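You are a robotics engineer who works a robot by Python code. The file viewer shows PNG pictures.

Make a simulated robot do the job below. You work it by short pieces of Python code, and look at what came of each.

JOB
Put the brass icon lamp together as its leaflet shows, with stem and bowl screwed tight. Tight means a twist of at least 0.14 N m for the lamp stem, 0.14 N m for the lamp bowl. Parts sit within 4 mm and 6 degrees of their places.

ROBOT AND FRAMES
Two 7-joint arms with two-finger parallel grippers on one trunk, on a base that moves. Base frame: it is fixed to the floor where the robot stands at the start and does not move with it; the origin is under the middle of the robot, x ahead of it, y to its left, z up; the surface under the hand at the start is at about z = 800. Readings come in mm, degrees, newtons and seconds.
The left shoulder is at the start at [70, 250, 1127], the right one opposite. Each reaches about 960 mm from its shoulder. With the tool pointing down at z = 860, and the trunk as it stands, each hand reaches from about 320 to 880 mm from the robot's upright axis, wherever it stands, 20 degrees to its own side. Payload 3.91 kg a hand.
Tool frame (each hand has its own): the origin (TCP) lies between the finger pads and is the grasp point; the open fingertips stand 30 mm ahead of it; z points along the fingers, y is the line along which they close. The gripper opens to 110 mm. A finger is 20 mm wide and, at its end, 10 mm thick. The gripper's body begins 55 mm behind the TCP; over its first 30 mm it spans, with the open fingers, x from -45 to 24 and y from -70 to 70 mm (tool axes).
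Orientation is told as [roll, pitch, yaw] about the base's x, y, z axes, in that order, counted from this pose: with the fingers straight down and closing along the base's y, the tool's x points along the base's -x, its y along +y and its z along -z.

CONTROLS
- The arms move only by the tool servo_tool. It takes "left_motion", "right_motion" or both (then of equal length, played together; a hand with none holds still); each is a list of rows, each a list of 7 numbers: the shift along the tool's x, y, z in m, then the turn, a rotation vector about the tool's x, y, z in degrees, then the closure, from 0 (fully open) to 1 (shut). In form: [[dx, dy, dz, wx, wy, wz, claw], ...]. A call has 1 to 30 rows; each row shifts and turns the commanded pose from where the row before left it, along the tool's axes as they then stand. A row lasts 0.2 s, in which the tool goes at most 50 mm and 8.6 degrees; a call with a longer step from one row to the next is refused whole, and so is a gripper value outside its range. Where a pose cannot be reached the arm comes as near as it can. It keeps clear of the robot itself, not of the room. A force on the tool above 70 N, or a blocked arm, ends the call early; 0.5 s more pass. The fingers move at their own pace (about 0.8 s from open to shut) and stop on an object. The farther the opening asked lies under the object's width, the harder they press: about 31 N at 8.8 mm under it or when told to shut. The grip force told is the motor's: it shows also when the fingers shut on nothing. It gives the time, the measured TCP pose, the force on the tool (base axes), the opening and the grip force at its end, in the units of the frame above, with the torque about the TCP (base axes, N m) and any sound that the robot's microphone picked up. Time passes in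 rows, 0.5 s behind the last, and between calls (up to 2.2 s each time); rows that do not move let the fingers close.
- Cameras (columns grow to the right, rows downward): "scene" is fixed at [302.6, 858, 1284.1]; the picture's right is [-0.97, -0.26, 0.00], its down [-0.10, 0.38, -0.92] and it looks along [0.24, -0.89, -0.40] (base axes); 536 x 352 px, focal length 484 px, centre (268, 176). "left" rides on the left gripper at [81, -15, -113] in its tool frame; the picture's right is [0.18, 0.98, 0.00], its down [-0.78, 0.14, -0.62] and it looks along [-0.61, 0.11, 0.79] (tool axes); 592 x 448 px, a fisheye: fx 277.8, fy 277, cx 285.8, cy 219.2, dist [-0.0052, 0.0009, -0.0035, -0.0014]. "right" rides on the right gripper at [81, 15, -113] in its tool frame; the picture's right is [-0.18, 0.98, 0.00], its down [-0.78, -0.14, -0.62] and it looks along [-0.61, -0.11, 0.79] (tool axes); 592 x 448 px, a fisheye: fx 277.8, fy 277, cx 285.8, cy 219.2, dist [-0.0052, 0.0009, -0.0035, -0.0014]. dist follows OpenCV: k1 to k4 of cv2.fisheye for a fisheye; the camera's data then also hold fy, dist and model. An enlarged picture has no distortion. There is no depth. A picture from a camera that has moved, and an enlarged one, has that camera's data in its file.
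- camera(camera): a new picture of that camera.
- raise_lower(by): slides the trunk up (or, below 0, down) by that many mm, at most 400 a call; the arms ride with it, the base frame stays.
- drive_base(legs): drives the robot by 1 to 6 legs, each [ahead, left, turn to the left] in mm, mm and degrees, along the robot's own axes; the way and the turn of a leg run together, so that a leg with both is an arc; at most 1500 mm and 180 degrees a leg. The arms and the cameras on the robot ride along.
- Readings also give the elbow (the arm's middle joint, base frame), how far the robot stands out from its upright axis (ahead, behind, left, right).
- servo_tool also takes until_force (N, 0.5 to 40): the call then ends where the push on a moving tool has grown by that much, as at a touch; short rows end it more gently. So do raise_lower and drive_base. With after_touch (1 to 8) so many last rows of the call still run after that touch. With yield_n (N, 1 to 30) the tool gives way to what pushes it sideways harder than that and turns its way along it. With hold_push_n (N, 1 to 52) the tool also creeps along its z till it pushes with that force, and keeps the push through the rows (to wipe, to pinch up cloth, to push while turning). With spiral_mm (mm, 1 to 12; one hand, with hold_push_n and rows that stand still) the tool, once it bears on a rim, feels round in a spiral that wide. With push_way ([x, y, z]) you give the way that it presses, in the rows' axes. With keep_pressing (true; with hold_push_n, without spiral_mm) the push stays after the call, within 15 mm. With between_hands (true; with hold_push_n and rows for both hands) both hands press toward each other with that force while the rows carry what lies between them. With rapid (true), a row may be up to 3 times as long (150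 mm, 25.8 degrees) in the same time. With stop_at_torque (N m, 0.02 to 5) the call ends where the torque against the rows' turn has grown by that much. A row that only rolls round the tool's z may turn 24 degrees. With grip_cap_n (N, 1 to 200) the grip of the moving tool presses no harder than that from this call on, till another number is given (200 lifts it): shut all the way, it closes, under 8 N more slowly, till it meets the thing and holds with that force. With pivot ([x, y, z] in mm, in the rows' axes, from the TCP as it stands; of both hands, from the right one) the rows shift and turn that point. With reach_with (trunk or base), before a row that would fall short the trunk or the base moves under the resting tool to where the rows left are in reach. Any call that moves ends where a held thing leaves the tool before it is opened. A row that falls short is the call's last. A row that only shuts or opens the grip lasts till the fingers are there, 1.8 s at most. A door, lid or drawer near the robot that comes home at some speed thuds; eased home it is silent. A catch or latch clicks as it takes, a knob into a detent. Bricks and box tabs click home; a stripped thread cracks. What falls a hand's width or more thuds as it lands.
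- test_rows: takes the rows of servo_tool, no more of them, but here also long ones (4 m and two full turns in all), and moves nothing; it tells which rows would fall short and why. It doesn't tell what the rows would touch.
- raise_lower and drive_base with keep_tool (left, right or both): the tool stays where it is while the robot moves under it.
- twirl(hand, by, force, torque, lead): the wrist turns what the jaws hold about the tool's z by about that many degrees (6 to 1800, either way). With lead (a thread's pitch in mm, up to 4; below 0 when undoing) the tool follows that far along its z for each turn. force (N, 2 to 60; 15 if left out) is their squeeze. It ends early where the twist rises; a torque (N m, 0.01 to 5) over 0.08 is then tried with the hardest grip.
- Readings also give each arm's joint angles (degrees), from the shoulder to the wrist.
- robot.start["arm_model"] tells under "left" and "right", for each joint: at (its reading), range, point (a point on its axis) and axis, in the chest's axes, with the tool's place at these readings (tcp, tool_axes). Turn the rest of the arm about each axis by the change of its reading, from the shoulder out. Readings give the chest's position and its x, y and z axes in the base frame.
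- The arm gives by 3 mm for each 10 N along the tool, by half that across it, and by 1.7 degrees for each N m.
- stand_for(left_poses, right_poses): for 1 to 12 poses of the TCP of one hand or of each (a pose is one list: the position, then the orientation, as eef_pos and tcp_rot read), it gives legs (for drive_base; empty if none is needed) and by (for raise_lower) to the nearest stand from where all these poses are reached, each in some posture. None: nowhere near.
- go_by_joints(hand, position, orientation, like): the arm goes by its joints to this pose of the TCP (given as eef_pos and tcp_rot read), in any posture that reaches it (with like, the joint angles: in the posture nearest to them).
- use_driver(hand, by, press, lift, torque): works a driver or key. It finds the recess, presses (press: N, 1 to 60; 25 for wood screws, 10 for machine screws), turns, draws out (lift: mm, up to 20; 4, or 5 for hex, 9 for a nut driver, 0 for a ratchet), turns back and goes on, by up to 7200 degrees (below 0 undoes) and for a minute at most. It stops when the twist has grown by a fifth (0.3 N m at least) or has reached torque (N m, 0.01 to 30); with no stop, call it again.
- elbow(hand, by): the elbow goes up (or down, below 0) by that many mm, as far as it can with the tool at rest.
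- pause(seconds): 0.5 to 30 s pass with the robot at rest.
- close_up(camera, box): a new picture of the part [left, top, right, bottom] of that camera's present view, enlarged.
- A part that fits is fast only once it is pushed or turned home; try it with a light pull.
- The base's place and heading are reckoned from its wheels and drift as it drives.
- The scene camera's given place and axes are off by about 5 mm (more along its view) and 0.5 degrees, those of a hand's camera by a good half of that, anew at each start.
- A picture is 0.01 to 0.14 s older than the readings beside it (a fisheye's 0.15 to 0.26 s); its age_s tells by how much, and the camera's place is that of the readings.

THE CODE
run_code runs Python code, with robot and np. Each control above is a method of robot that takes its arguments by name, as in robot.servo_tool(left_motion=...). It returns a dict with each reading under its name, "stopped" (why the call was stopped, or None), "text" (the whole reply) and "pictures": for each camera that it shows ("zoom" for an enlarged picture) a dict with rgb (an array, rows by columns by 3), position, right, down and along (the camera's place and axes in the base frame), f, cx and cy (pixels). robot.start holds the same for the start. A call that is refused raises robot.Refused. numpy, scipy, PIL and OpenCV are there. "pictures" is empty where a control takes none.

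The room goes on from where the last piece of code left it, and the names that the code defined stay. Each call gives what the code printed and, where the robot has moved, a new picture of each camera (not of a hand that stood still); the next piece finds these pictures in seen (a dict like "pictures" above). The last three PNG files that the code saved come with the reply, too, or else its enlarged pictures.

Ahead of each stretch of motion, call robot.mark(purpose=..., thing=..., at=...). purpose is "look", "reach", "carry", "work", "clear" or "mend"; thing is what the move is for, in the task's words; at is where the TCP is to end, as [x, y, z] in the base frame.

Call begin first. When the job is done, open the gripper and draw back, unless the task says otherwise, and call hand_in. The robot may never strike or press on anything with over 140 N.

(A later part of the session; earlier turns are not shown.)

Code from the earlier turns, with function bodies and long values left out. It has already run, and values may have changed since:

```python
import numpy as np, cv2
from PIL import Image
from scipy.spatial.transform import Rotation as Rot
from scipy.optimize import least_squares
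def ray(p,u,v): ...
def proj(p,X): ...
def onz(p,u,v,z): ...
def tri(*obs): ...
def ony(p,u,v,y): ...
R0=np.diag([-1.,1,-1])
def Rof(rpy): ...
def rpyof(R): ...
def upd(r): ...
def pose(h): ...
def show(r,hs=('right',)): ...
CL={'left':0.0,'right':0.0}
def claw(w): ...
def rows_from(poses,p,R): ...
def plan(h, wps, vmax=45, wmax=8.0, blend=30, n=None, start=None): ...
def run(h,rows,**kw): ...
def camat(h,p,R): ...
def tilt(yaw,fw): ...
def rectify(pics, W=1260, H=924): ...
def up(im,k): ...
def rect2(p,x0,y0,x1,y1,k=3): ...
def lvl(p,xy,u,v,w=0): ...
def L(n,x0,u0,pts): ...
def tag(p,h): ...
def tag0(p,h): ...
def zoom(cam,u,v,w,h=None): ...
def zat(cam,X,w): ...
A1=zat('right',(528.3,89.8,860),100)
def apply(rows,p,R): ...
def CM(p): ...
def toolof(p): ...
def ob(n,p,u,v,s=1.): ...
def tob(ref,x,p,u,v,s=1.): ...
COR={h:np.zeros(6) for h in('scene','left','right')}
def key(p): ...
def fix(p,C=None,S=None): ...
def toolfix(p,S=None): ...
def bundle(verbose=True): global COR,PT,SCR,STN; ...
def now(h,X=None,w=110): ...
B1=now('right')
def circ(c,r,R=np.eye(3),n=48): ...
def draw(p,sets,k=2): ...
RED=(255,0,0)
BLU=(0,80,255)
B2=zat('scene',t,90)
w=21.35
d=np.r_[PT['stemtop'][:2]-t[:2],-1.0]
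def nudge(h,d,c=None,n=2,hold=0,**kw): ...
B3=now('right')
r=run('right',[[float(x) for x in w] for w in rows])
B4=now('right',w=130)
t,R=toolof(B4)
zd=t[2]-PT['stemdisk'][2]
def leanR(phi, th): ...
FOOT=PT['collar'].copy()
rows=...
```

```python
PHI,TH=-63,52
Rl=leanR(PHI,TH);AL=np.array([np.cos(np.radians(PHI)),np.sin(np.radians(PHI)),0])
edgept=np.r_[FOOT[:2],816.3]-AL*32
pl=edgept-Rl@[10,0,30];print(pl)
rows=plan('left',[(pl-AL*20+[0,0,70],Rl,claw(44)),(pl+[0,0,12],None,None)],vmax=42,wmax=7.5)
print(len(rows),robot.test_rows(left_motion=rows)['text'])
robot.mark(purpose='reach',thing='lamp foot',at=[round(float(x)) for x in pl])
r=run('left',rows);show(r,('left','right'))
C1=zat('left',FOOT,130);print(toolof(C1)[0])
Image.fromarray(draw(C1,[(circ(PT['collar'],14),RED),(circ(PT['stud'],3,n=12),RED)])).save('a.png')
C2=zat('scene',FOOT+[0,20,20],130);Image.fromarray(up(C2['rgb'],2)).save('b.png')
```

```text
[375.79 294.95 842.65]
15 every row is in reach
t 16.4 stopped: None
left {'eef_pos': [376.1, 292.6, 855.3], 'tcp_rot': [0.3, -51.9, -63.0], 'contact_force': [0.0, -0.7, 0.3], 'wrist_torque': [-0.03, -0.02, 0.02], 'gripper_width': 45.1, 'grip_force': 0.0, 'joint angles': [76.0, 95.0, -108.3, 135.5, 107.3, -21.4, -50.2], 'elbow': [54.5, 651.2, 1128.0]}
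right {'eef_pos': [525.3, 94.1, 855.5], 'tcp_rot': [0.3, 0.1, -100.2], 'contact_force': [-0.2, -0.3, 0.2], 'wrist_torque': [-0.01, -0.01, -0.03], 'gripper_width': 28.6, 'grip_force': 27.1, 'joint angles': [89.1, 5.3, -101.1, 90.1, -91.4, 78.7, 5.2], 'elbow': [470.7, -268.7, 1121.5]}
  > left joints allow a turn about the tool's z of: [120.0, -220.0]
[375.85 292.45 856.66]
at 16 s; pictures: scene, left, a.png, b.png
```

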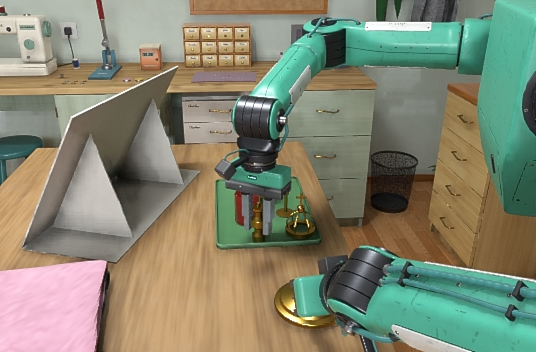

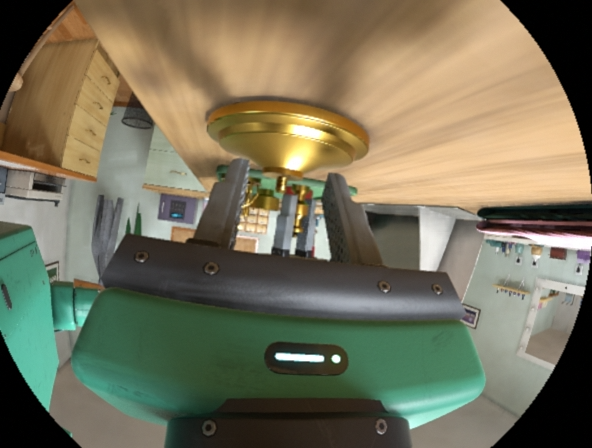

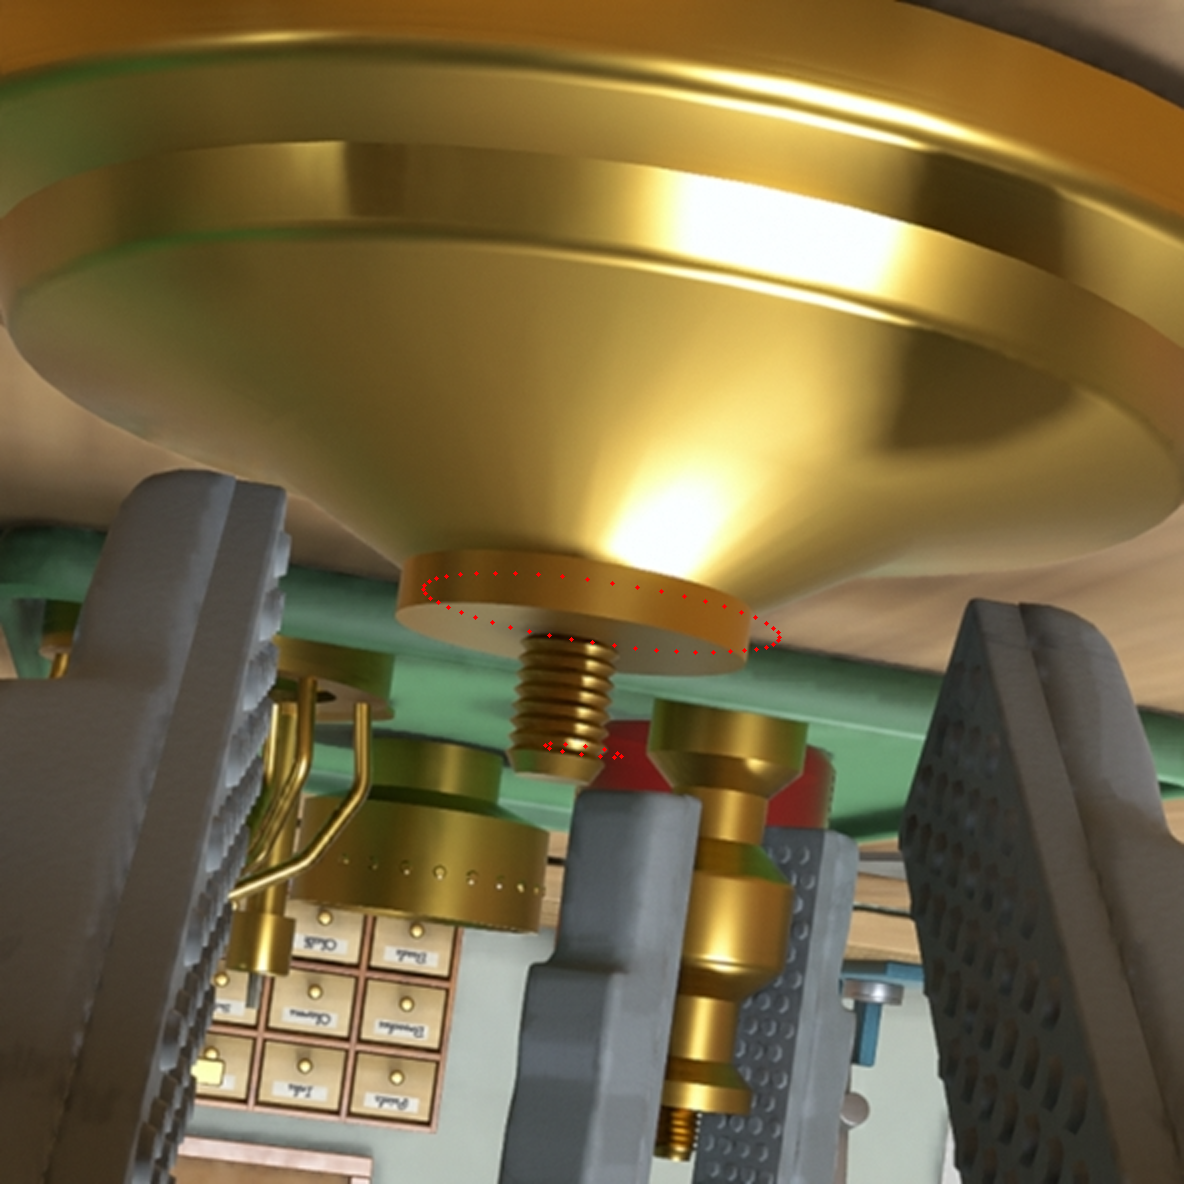

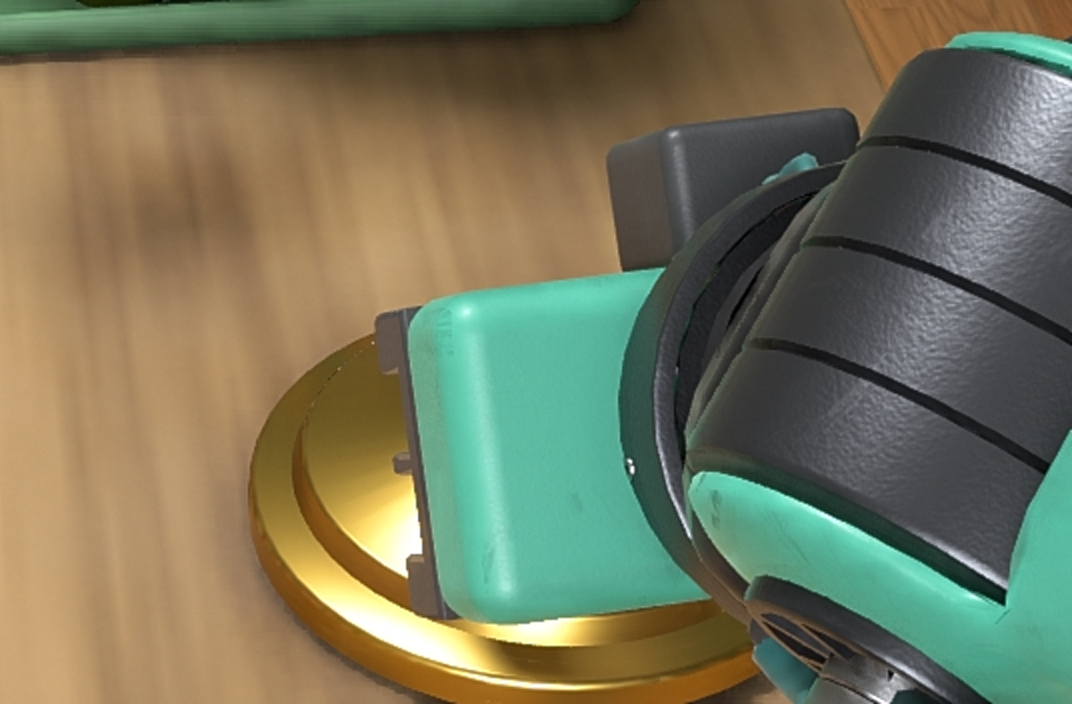

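```python
ob('collar',C1,572/2,638/2);ob('stud',C1,554/2,777/2)
tob(C1,(10,-22.85,30),C1,285/2,488/2);tob(C1,(10,22.85,30),C1,973/2,599/2);tob(C1,(-10,22.85,30),C1,898/2,838/2)
C3=tag(dict(seen['left']),'left');C3['position']=C1['position']
for i,(u,v) in enumerate([(141.5,256.5),(211.5,268.5),(385,287),(437.5,289.5)]):tob(C1,i,C3,u,v)
ob('wicktip',C1,253/2,1006/2)
ob('stemtop',C1,675/2,1160/2,3)
bundle()
t,R=toolfix(C1);FOOT=PT['collar'].copy()
print(t,rpyof(R));e=t+R@[10,0,30];print('edge',e,(e-FOOT)@AL,(e-FOOT)@R[:,1])
prof=[(14,0),(14,-4),(46,-18.5),(48.2,-24),(56,-27),(56,-35)]
C4=zat('left',FOOT,200)
Image.fromarray(draw(C4,[(circ(FOOT+[0,0,z],r_),RED) for r_,z in prof])[::-1,::-1]).save('a.png')
```

```text
stemtop scene [-0.1   0.51]
stemtop left [-0.02  1.05]
wicktip right [0.19 0.56]
wickdisk right [-0.66  0.01]
cross right [ 1.1  -0.35]
collar right [0.16 0.52]
stemtop right [-0.07  1.01]
stemtop left [-0.53 -0.81]
(10, -24.3, 30) scene [-0.21 -0.77]
(-10, 24.3, 30) scene [ 0.73 -0.45]
(-10, 24.3, 30) left [-0.77 -0.04]
(10, -55.3, 30) right [ 0.07 -0.81]
(-10, -55.3, 30) right [-0.03 -1.09]
(10, -21.35, 30) scene [-0.18 -0.78]
cost 37.788985851853795 200
{'scene': array([ 1.76, -3.75,  9.15, -0.44,  0.03, -0.18]), 'left': array([-0.4 , -0.45,  0.93,  0.01, -0.08,  0.1 ]), 'right': array([ 0.18, -1.31, -3.92,  0.01,  0.05, -0.1 ])}
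[array([ 0.16,  0.08, -0.4 ,  0.04,  0.03, -0.04]), array([ 0.09, -0.18,  0.07, -0.03, -0.01, -0.  ]), array([ 0.87,  0.29, -0.84, -0.01,  0.  ,  0.05]), array([ 0.18,  1.26,  0.32,  0.1 , -0.03,  0.04]), array([-0.73, -0.13,  0.12, -0.03,  0.04, -0.05]), array([-0.56, -0.95,  0.42,  0.01,  0.02,  0.1 ]), array([-0.,  0.,  0.,  0.,  0., -0.])]
{'collar': array([397.35, 250.6 , 831.69]), 'cross': array([456.64,  43.25, 888.47]), 'stemdisk': array([525.46,  94.07, 872.84]), 'stemtop': array([525.46,  94.07, 881.57]), 'stud': array([397.35, 250.58, 842.63]), 'wickdisk': array([500.88, -20.68, 805.89]), 'wicktip': array([500.88, -20.69, 867.95])} [ 23.21 -63.36  45.72  25.06]
[376.82 292.81 855.83] [  0.2  -51.96 -63.15]
edge [384.8  277.27 829.46] -29.46304359970848 0.9234159748763278
at 16 s; pictures: a.png
```

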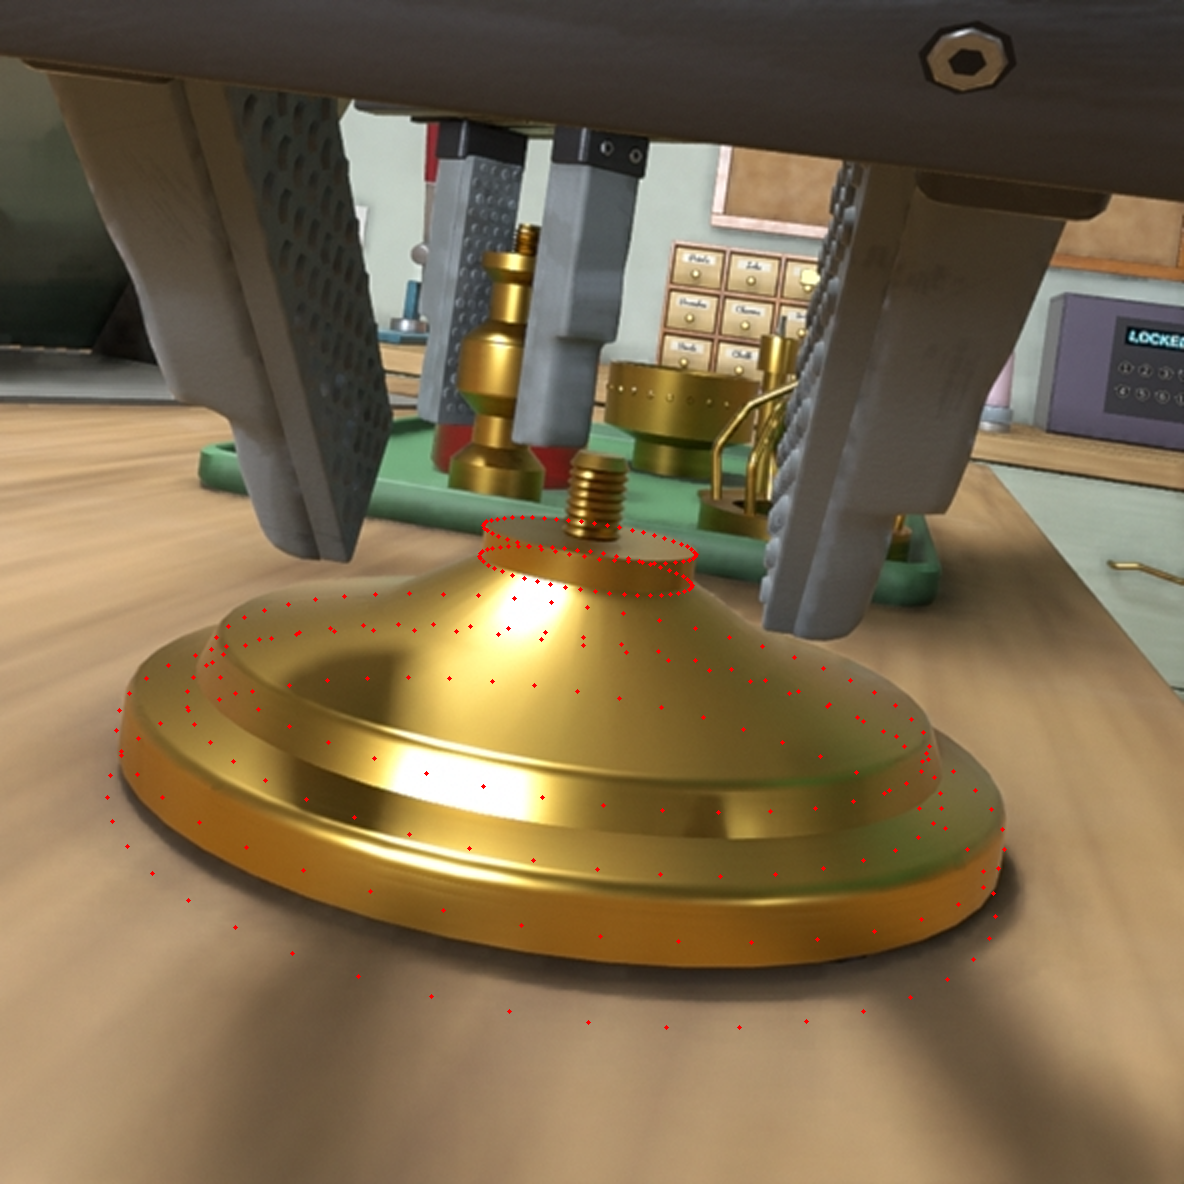

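```python
robot.mark(purpose='work',thing='lamp foot (hold it down)',at=[375,294,843])
R=pose('left')[1];c=CL['left']
def row(h,d,c=None,wz=0): 
    return [*map(float,pose(h)[1].T@np.array(d,float)/1000),0.,0.,float(wz),CL[h] if c is None else c]
rows=[row('left',-AL*1.5-R[:,1]*.7+[0,0,-4]),row('left',[0,0,-4])]+[row('left',[0,0,-1.5])]*6
r=run('left',rows,until_force=3);show(r,('left',))
r=run('left',[row('left',[0,0,0])]*6,hold_push_n=18,push_way=[float(x) for x in R.T@[0,0,-1]],keep_pressing=True);show(r,('left',))
C5=zat('left',FOOT+[0,0,10],100)
Image.fromarray(draw(C5,[(circ(PT['collar'],14),RED),(circ(PT['stud'],3,n=12),RED)])).save('a.png')
```

```text
t 18.2 stopped: stopped in row 7 (left hand): the force on the tool changed by as much as was asked; the commanded pose now lies on the row's line, as far along as the tool got
left {'eef_pos': [373.6, 294.7, 843.8], 'tcp_rot': [0.3, -52.0, -63.2], 'contact_force': [1.0, 0.1, 0.4], 'wrist_torque': [-0.01, 0.01, 0.0], 'gripper_width': 45.1, 'grip_force': 0.0, 'joint angles': [74.8, 94.4, -109.4, 134.5, 108.5, -19.8, -53.0], 'elbow': [55.1, 648.5, 1124.4]}
  > left joints allow a turn about the tool's z of: [120.0, -220.0]
  > stopped in row 7 (left hand): the force on the tool changed by as much as was asked; the commanded pose now lies on the row's line, as far along as the tool got
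t 19.8 stopped: None
left {'eef_pos': [373.4, 295.0, 843.5], 'tcp_rot': [0.3, -52.6, -63.2], 'contact_force': [-0.6, 1.0, 15.8], 'wrist_torque': [-0.3, -0.03, -0.04], 'gripper_width': 45.0, 'grip_force': 0.4, 'joint angles': [74.7, 94.4, -109.7, 134.1, 111.1, -19.3, -55.8], 'elbow': [55.1, 648.5, 1124.4]}
  > left joints allow a turn about the tool's z of: [120.0, -230.0]
at 20 s; pictures: scene, left, a.png
```

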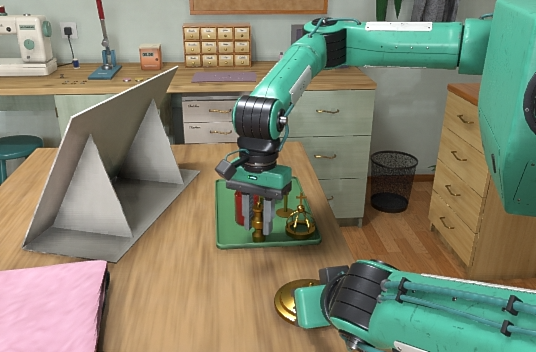

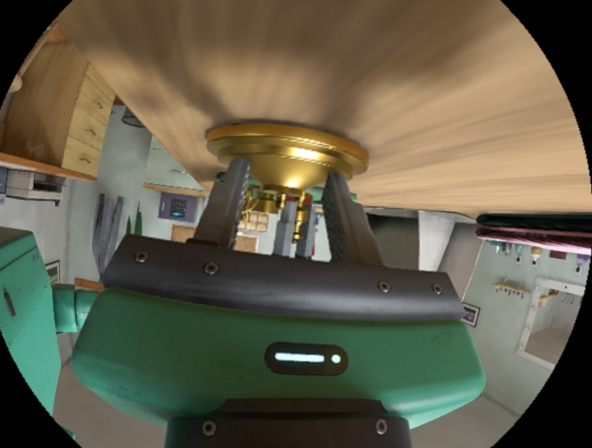

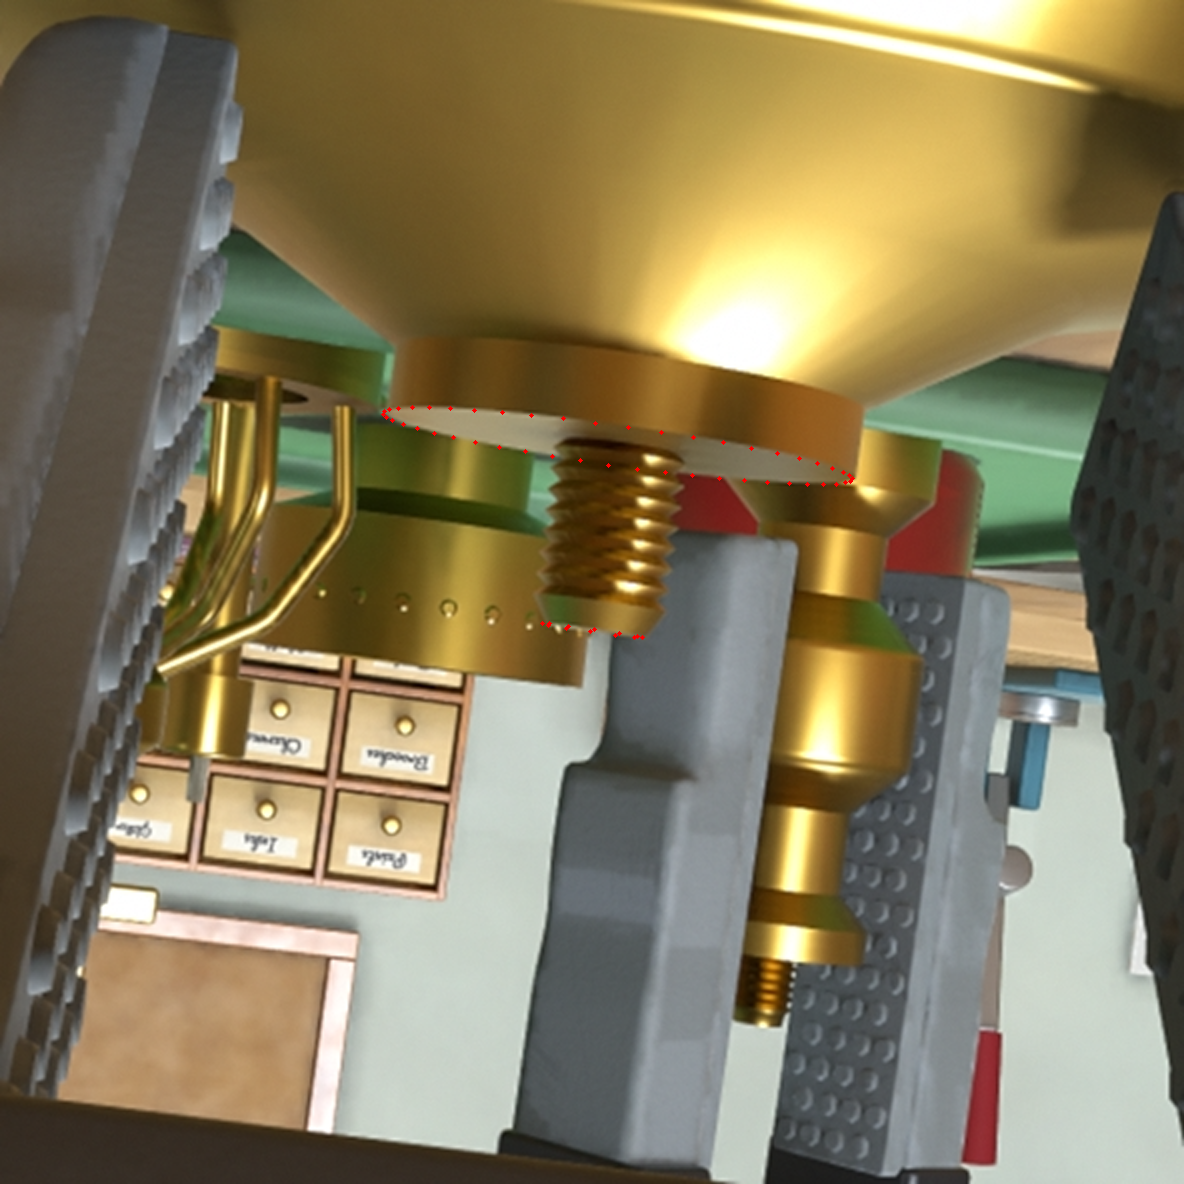

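```python
Rr=Rof([0,0,10]);off=Rr@[-1.1,0.2,0]
tgt=np.r_[FOOT[:2],900]-off
rows=plan('right',[((525.2,94.3,915),Rof([0,0,-96]),None),(tgt+[0,0,25],Rr,None),(tgt,None,None)],blend=25)
print(len(rows),robot.test_rows(right_motion=rows)['text'])
robot.mark(purpose='carry',thing='lamp stem',at=[397,251,893])
r=run('right',rows);show(r,('right','left'))
D1=zat('left',FOOT+[0,0,20],100);D2=now('right',w=130);t,R=toolof(D2);print(t,rpyof(R))
Image.fromarray(draw(D1,[(circ(PT['collar'],14),RED),(circ(PT['stud']+[0,0,5],13),RED)])).save('a.png')
Image.fromarray(draw(D2,[(circ(PT['collar'],14),RED),(circ(t+R@[-1.1,.2,52.5],13,R),BLU),(circ(t+R@[-1.1,.2,-17.5],12,R),BLU)])).save('b.png')
```

```text
18 every row is in reach
t 23.9 stopped: None
right {'eef_pos': [398.0, 251.5, 899.1], 'tcp_rot': [0.0, 0.1, 10.1], 'contact_force': [-1.0, 0.2, 0.0], 'wrist_torque': [0.06, 0.0, 0.03], 'gripper_width': 23.4, 'grip_force': 12.3, 'joint angles': [90.4, -16.6, -96.1, 84.6, -89.1, 83.7, -89.0], 'elbow': [447.7, -117.8, 1128.2]}
left {'eef_pos': [373.4, 295.0, 843.5], 'tcp_rot': [0.3, -52.5, -63.2], 'contact_force': [-1.8, 2.7, 16.1], 'wrist_torque': [-0.25, 0.03, -0.01], 'gripper_width': 45.0, 'grip_force': 0.4, 'joint angles': [74.6, 94.3, -109.5, 134.2, 110.3, -19.3, -54.9], 'elbow': [56.2, 650.6, 1123.9]}
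  > right joints allow a turn about the tool's z of: [260.0, -80.0]
[398.25 251.39 899.1 ] [-0.  -0.  10.1]
at 24 s; pictures: scene, right, a.png, b.png
```

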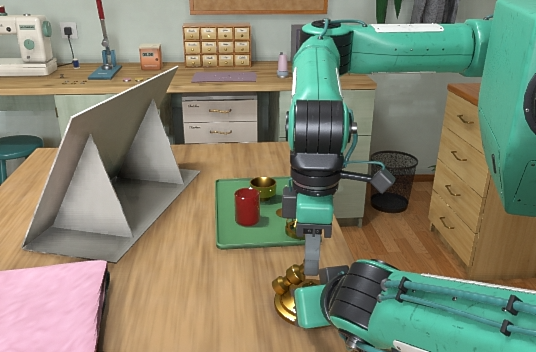

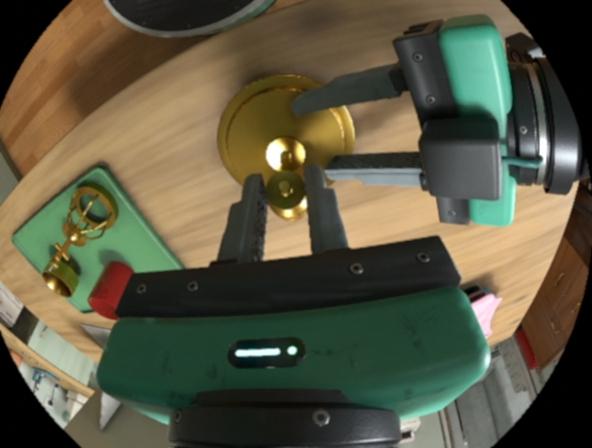

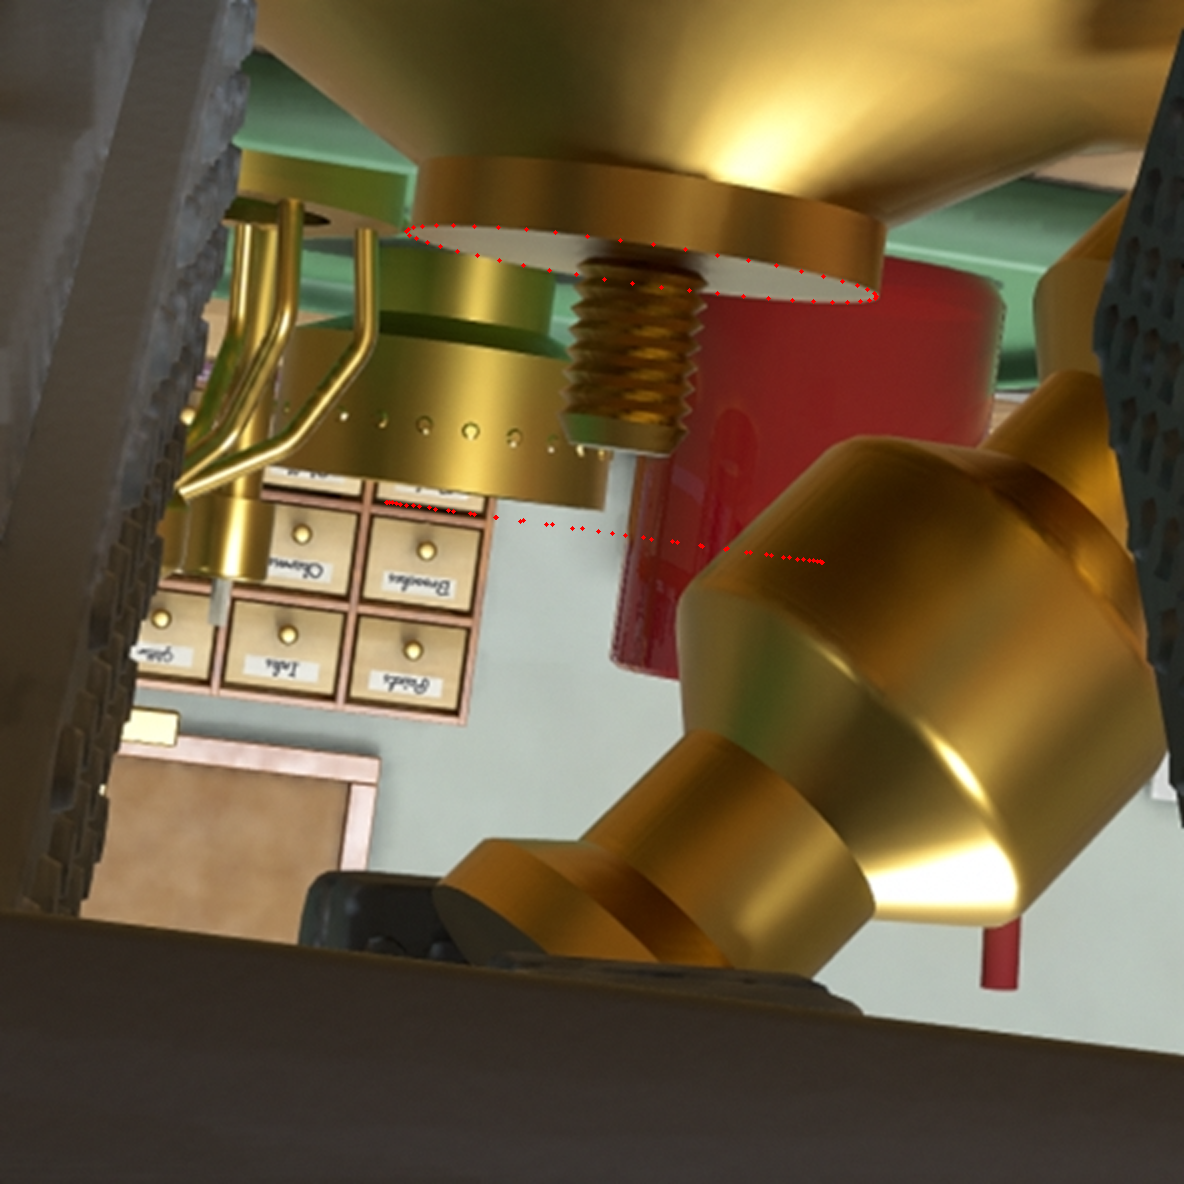

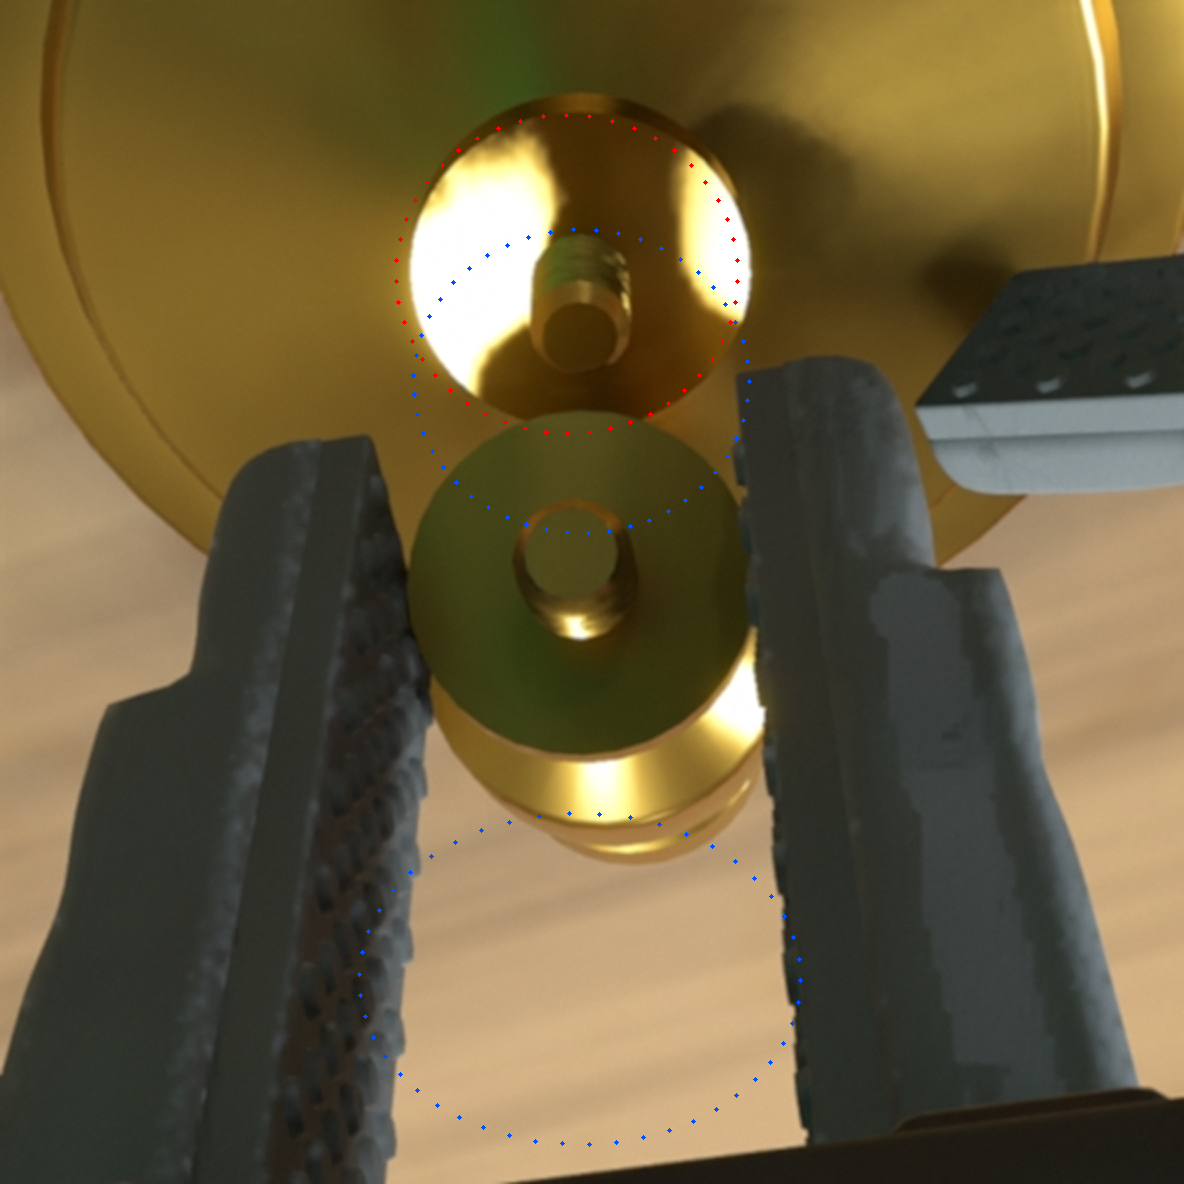

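```python
print(r['text'])
E1=zat('scene',FOOT+[25,0,15],84);E2=zat('left',FOOT+[25,0,10],180)
Image.fromarray(up(E1['rgb'],3)).save('a.png');Image.fromarray(up(E2['rgb'],2)[::-1,::-1]).save('b.png')
```

```text
time_s: 23.9
left_eef_pos: [373.4, 295.0, 843.5]
left_tcp_rot: [0.3, -52.5, -63.2]
left_contact_force: [-1.8, 2.7, 16.1]
left_still pressing with: 18
left_wrist_torque: [-0.25, 0.03, -0.01]
left_gripper_width: 45.0
left_grip_force: 0.4
left_joint angles: [74.6, 94.3, -109.5, 134.2, 110.3, -19.3, -54.9]
left_elbow: [56.2, 650.6, 1123.9]
right_eef_pos: [398.0, 251.5, 899.1]
right_tcp_rot: [0.0, 0.1, 10.1]
right_contact_force: [-1.0, 0.2, 0.0]
right_wrist_torque: [0.06, 0.0, 0.03]
right_gripper_width: 23.4
right_grip_force: 12.3
right_joint angles: [90.4, -16.6, -96.1, 84.6, -89.1, 83.7, -89.0]
right_elbow: [447.7, -117.8, 1128.2]
right joints allow a turn about the tool's z of: [260.0, -80.0]
trunk travel left (down, up): [-564.0, 376.0]
robot x, y, heading: [4.6, 4.2, 0.1]
stands out: [514.0, 290.0, 727.0, 321.0]
chest position: [2.2, 2.7, 1128.9]
chest axes: [[1.0, 0.0, -0.0016], [0.0, 1.0, -0.0023], [0.0016, 0.0023, 1.0]]
at 24 s; pictures: a.png, b.png
```

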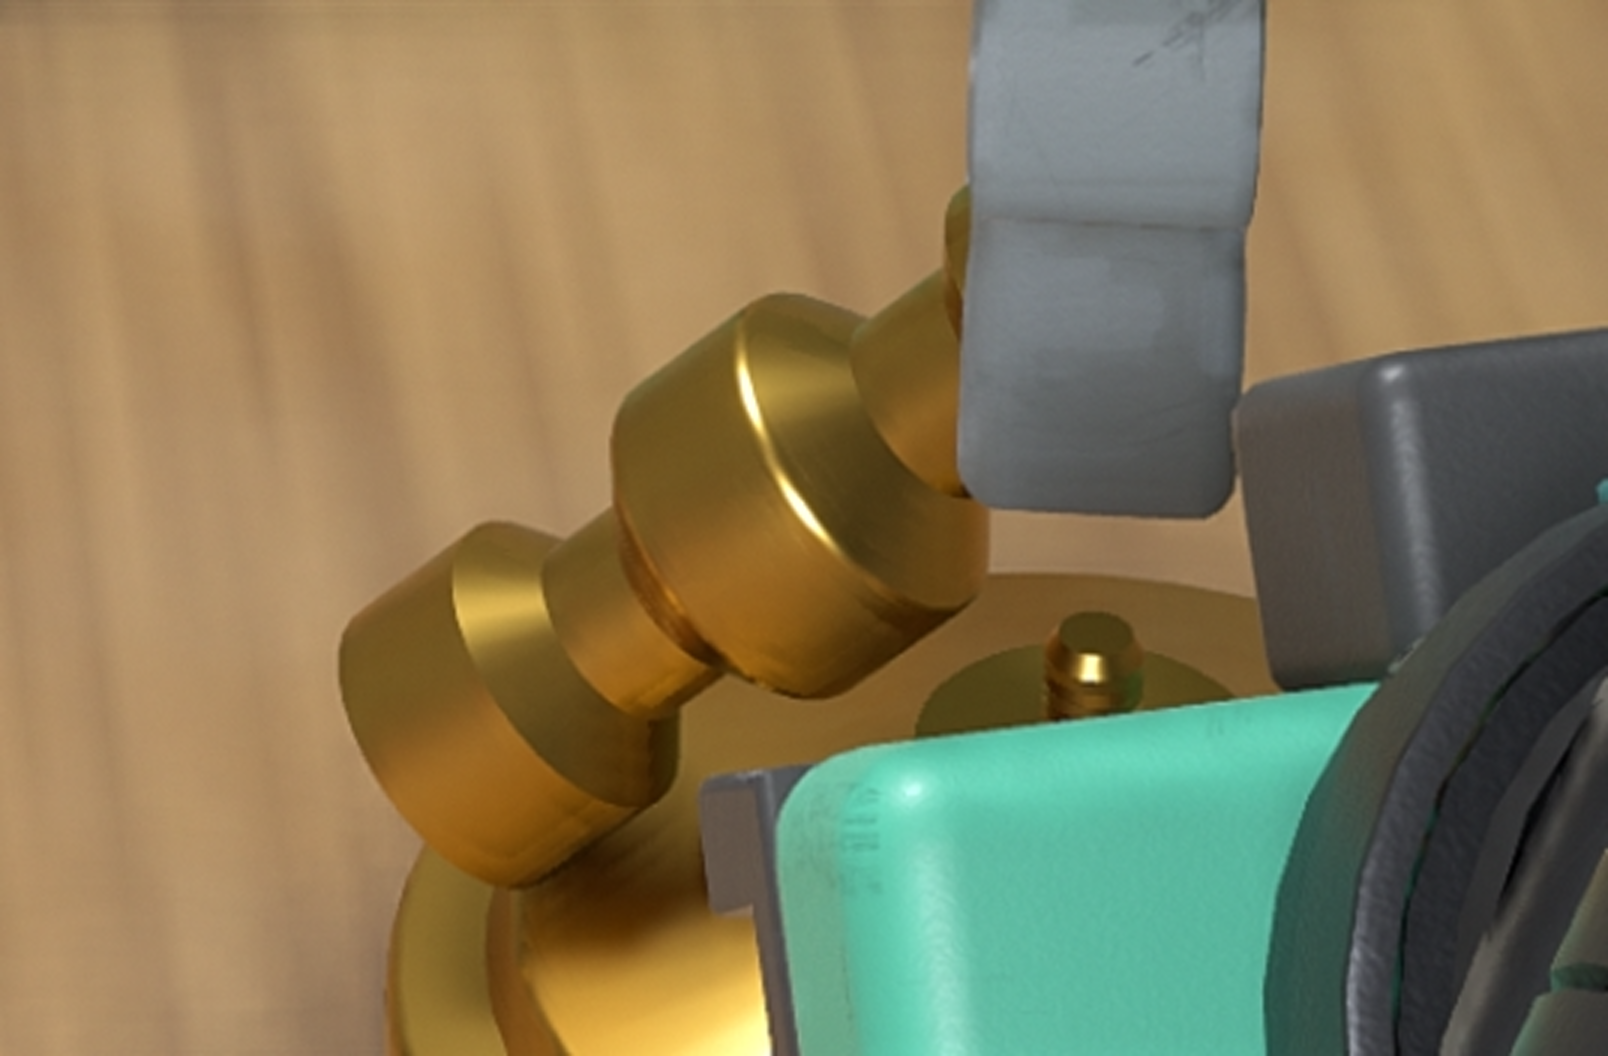

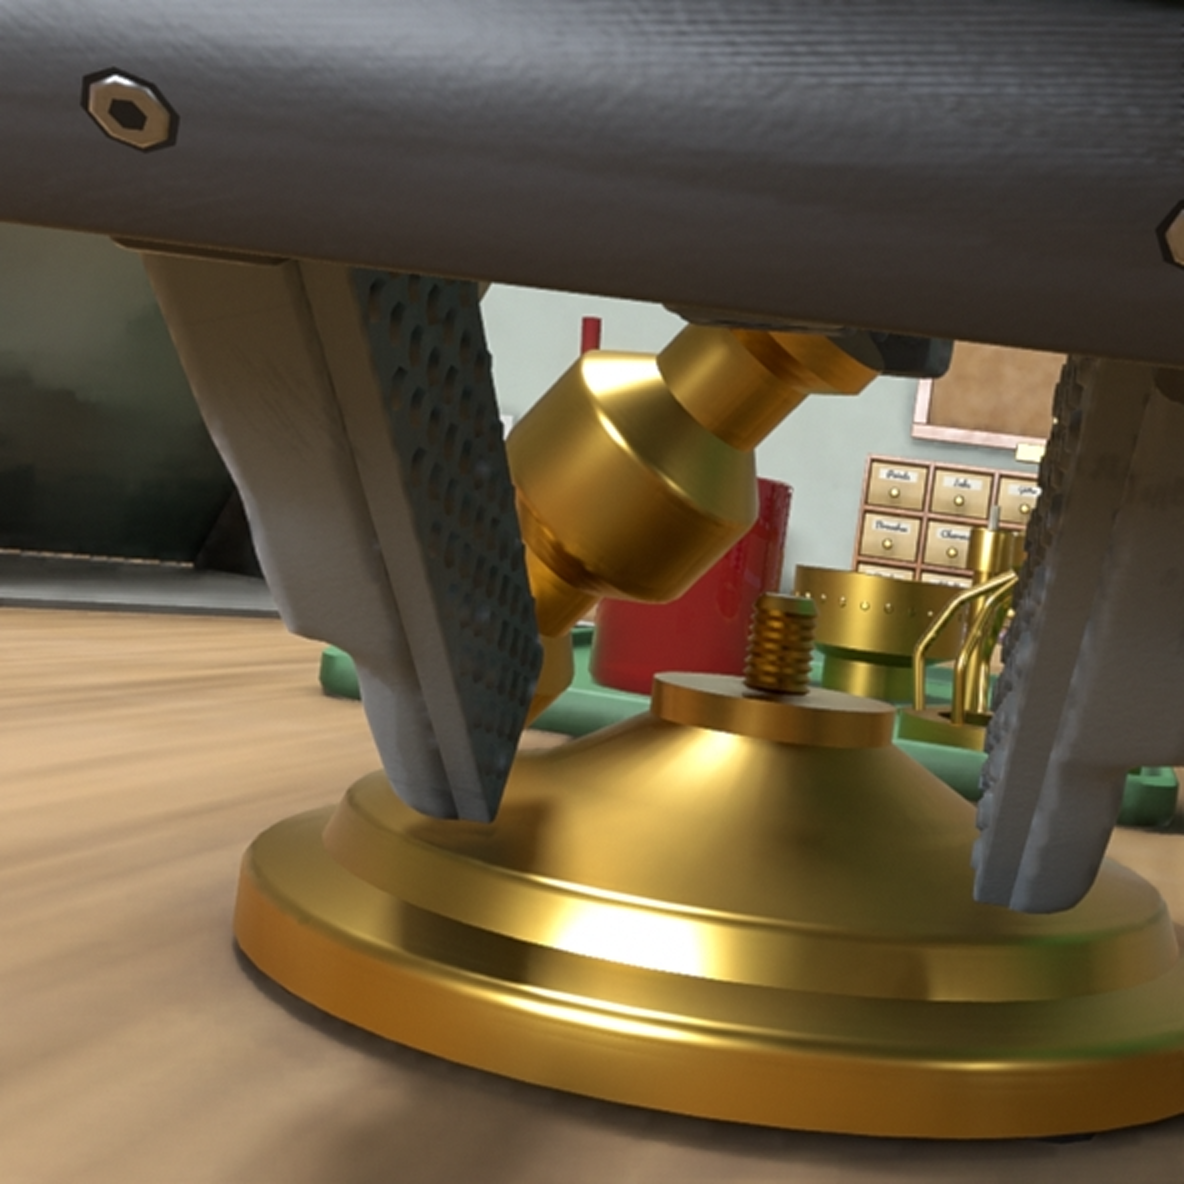

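```python
STEM=[(3,-9),(12,0),(12,4),(14.5,24),(14.5,38),(13,57.5),(13,70)]  # radius, depth under top disc
def body(prof,c,R,col): return [(circ(np.array(c)+R@[0,0,z],r_,R,32),col) for r_,z in prof]
ob('stud',D2,580/2,338/2);ob('collar',D2,580.5/2,271/2)
ob('collar',D1,645/2,263/2);ob('stud',D1,621/2,449/2);ob('wicktip',D1,218/2,624/2)
bundle(False);FOOT=PT['collar'].copy();print(FOOT,COR)
t,R=toolfix(D2)
o,d=ray(fix(D2),581/2,582/2);dist=24*D2['f']/(345/2);print('disc in tool',R.T@(o+d*dist-t))
robot.mark(purpose='mend',thing='lamp stem',at=[415,254,935])
r=run('right',[row('right',[0,0,0],1.0)]*2);show(r)
E3=now('right',w=130)
if r['right_gripper_width']>20:
    r=run('right',plan('right',[(pose('right')[0]+[17,3,36],None,None)],vmax=7));show(r)
E4=now('right',w=130)
E5=zat('scene',pose('right')[0]+[10,0,-55],100)
Image.fromarray(np.hstack([E3['rgb'],E4['rgb']])).save('a.png');Image.fromarray(up(E5['rgb'],3)).save('b.png')
```

```text
[397.13 251.03 831.53] {'scene': array([ 1.87, -3.23,  8.05, -0.41,  0.02, -0.17]), 'left': array([-0.42, -0.42,  0.86,  0.02, -0.06,  0.12]), 'right': array([ 0.24, -1.3 , -3.98,  0.01,  0.02, -0.1 ])}
disc in tool [-2.26 -0.03 26.06]
t 24.4 stopped: None
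right {'eef_pos': [397.9, 251.2, 899.0], 'tcp_rot': [0.1, 0.1, 10.1], 'contact_force': [0.6, -0.3, -1.3], 'wrist_torque': [0.01, -0.01, 0.02], 'gripper_width': 23.2, 'grip_force': 29.6, 'joint angles': [90.4, -16.5, -96.1, 84.7, -89.1, 83.7, -89.0], 'elbow': [447.7, -117.8, 1128.2]}
  > right joints allow a turn about the tool's z of: [260.0, -80.0]
t 26.3 stopped: None
right {'eef_pos': [412.2, 252.9, 934.6], 'tcp_rot': [0.0, 0.2, 10.1], 'contact_force': [-0.4, 0.2, -2.6], 'wrist_torque': [0.01, 0.02, 0.0], 'gripper_width': 23.2, 'grip_force': 29.7, 'joint angles': [93.0, -16.3, -93.0, 82.5, -86.5, 86.4, -91.4], 'elbow': [445.2, -118.6, 1147.0]}
  > right joints allow a turn about the tool's z of: [260.0, -80.0]
at 26 s; pictures: scene, right, a.png, b.png
```

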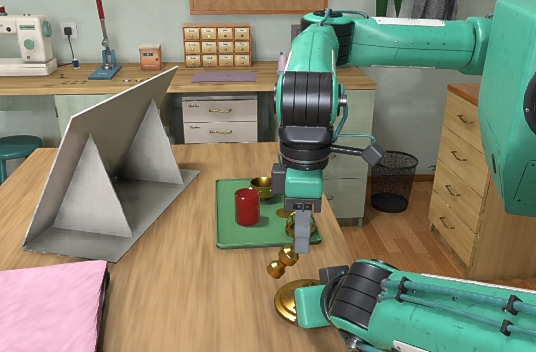

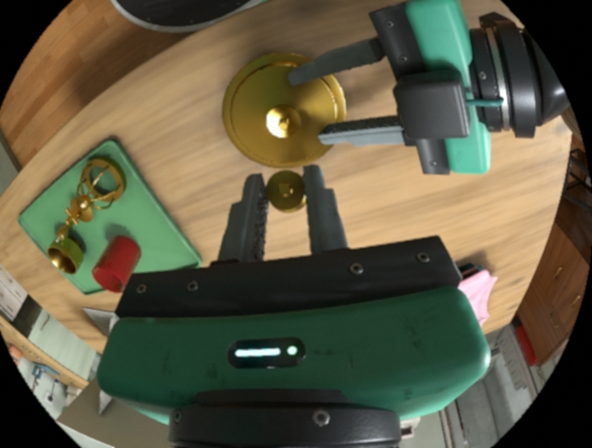

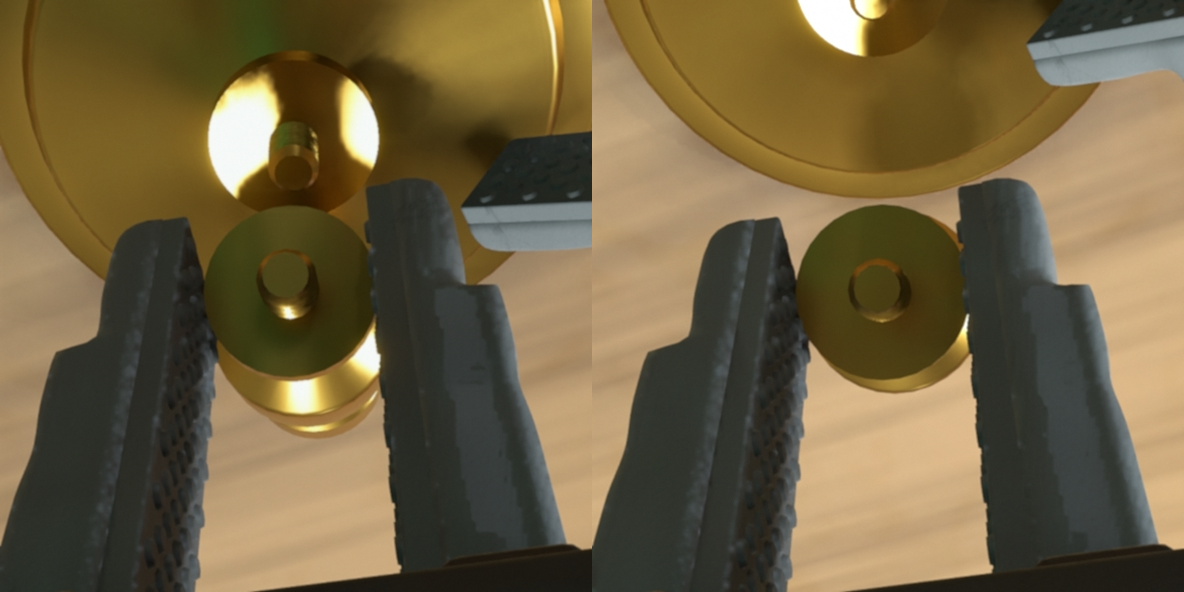

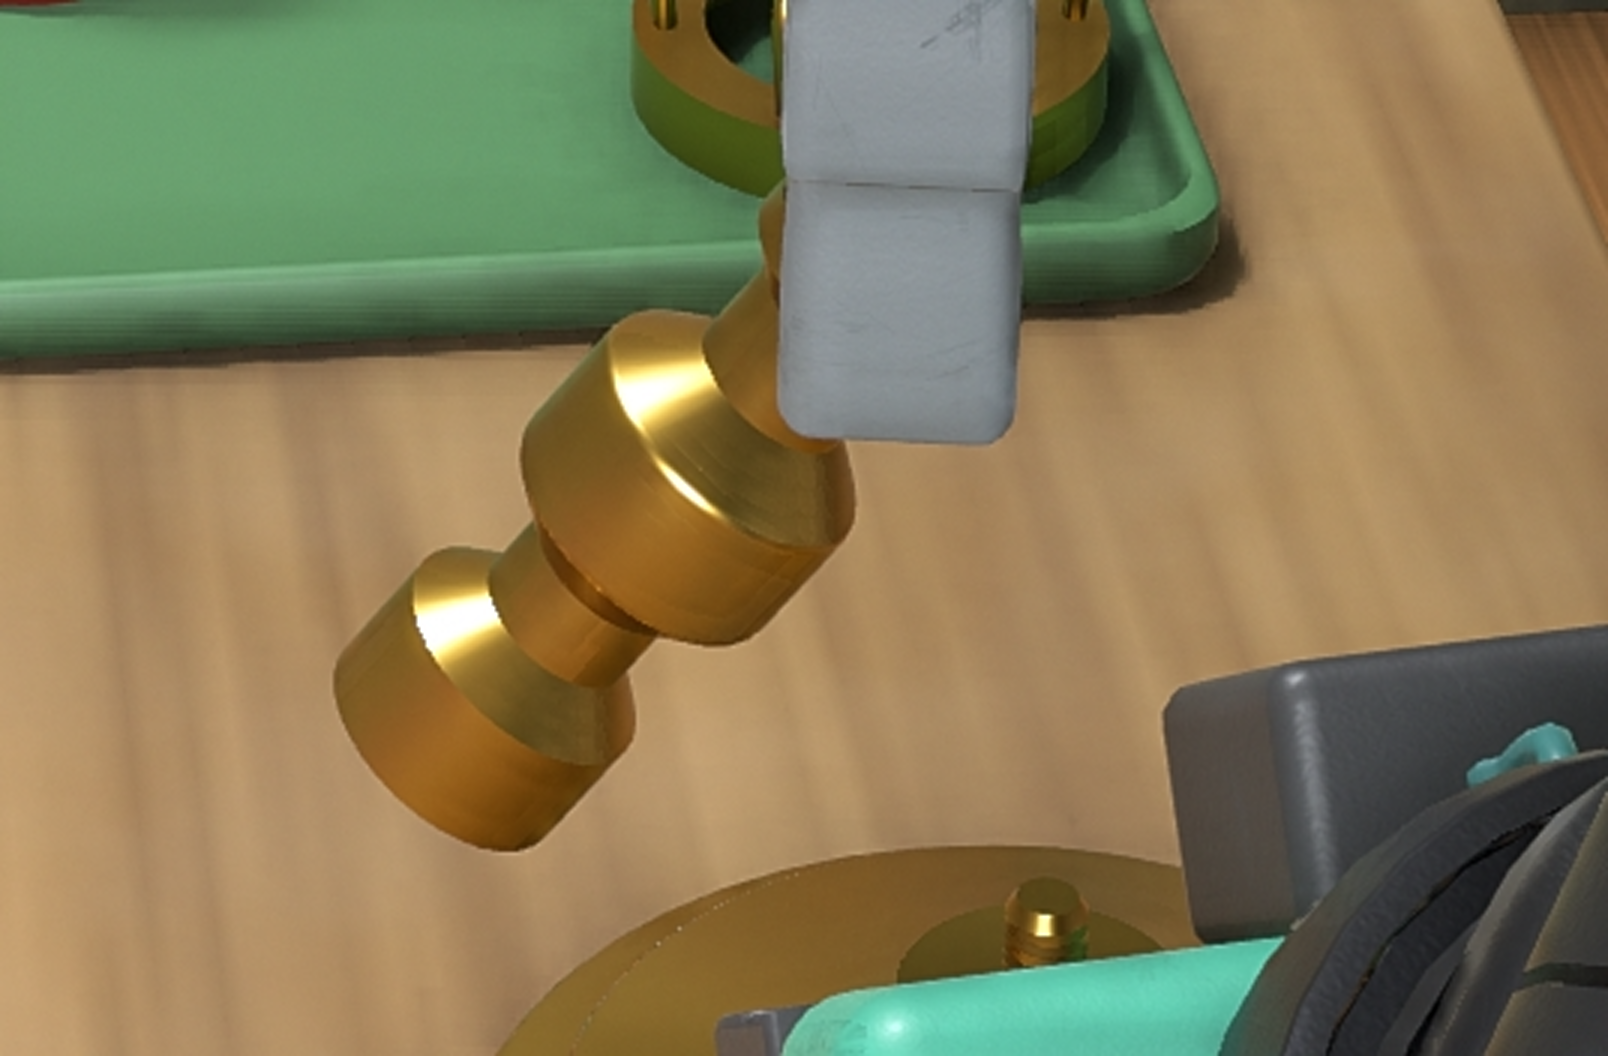

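```python
def fit_stem(pr,obs,x0):
    t,R=toolfix(pr)
    def res(x):
        Q=R@Rot.from_euler('xy',x[3:5],degrees=True).as_matrix();c=t+R@x[:3];e=[]
        for p,z,u,v,s in obs: e+=list((proj(fix(p),c+Q@[0,0,z])[0]-[u,v])/s)
        return np.r_[e,(x[2]-x0[2])/3]
    o=least_squares(res,x0);print(o.x,o.fun);x=o.x
    return x,t+R@x[:3],R@Rot.from_euler('xy',x[3:5],degrees=True).as_matrix()
x,c,Q=fit_stem(E4,[(E4,0,290.5,292,.7),(E4,-9,285,287.5,.7),(E5,70,445/3,743/3,2),(E5,31,688/3,478/3,2)],[-2,0,26,0,-35])
Image.fromarray(draw(E4,body(STEM,c,Q,RED))).save('a.png');Image.fromarray(draw(E5,body(STEM,c,Q,RED),3)).save('b.png')
```

```text
[ -1.54   0.09  24.62   1.63 -35.95] [-0.13  0.12  0.11 -0.07 -0.2   0.05  0.37  0.2  -0.46]
at 26 s; pictures: a.png, b.png
```

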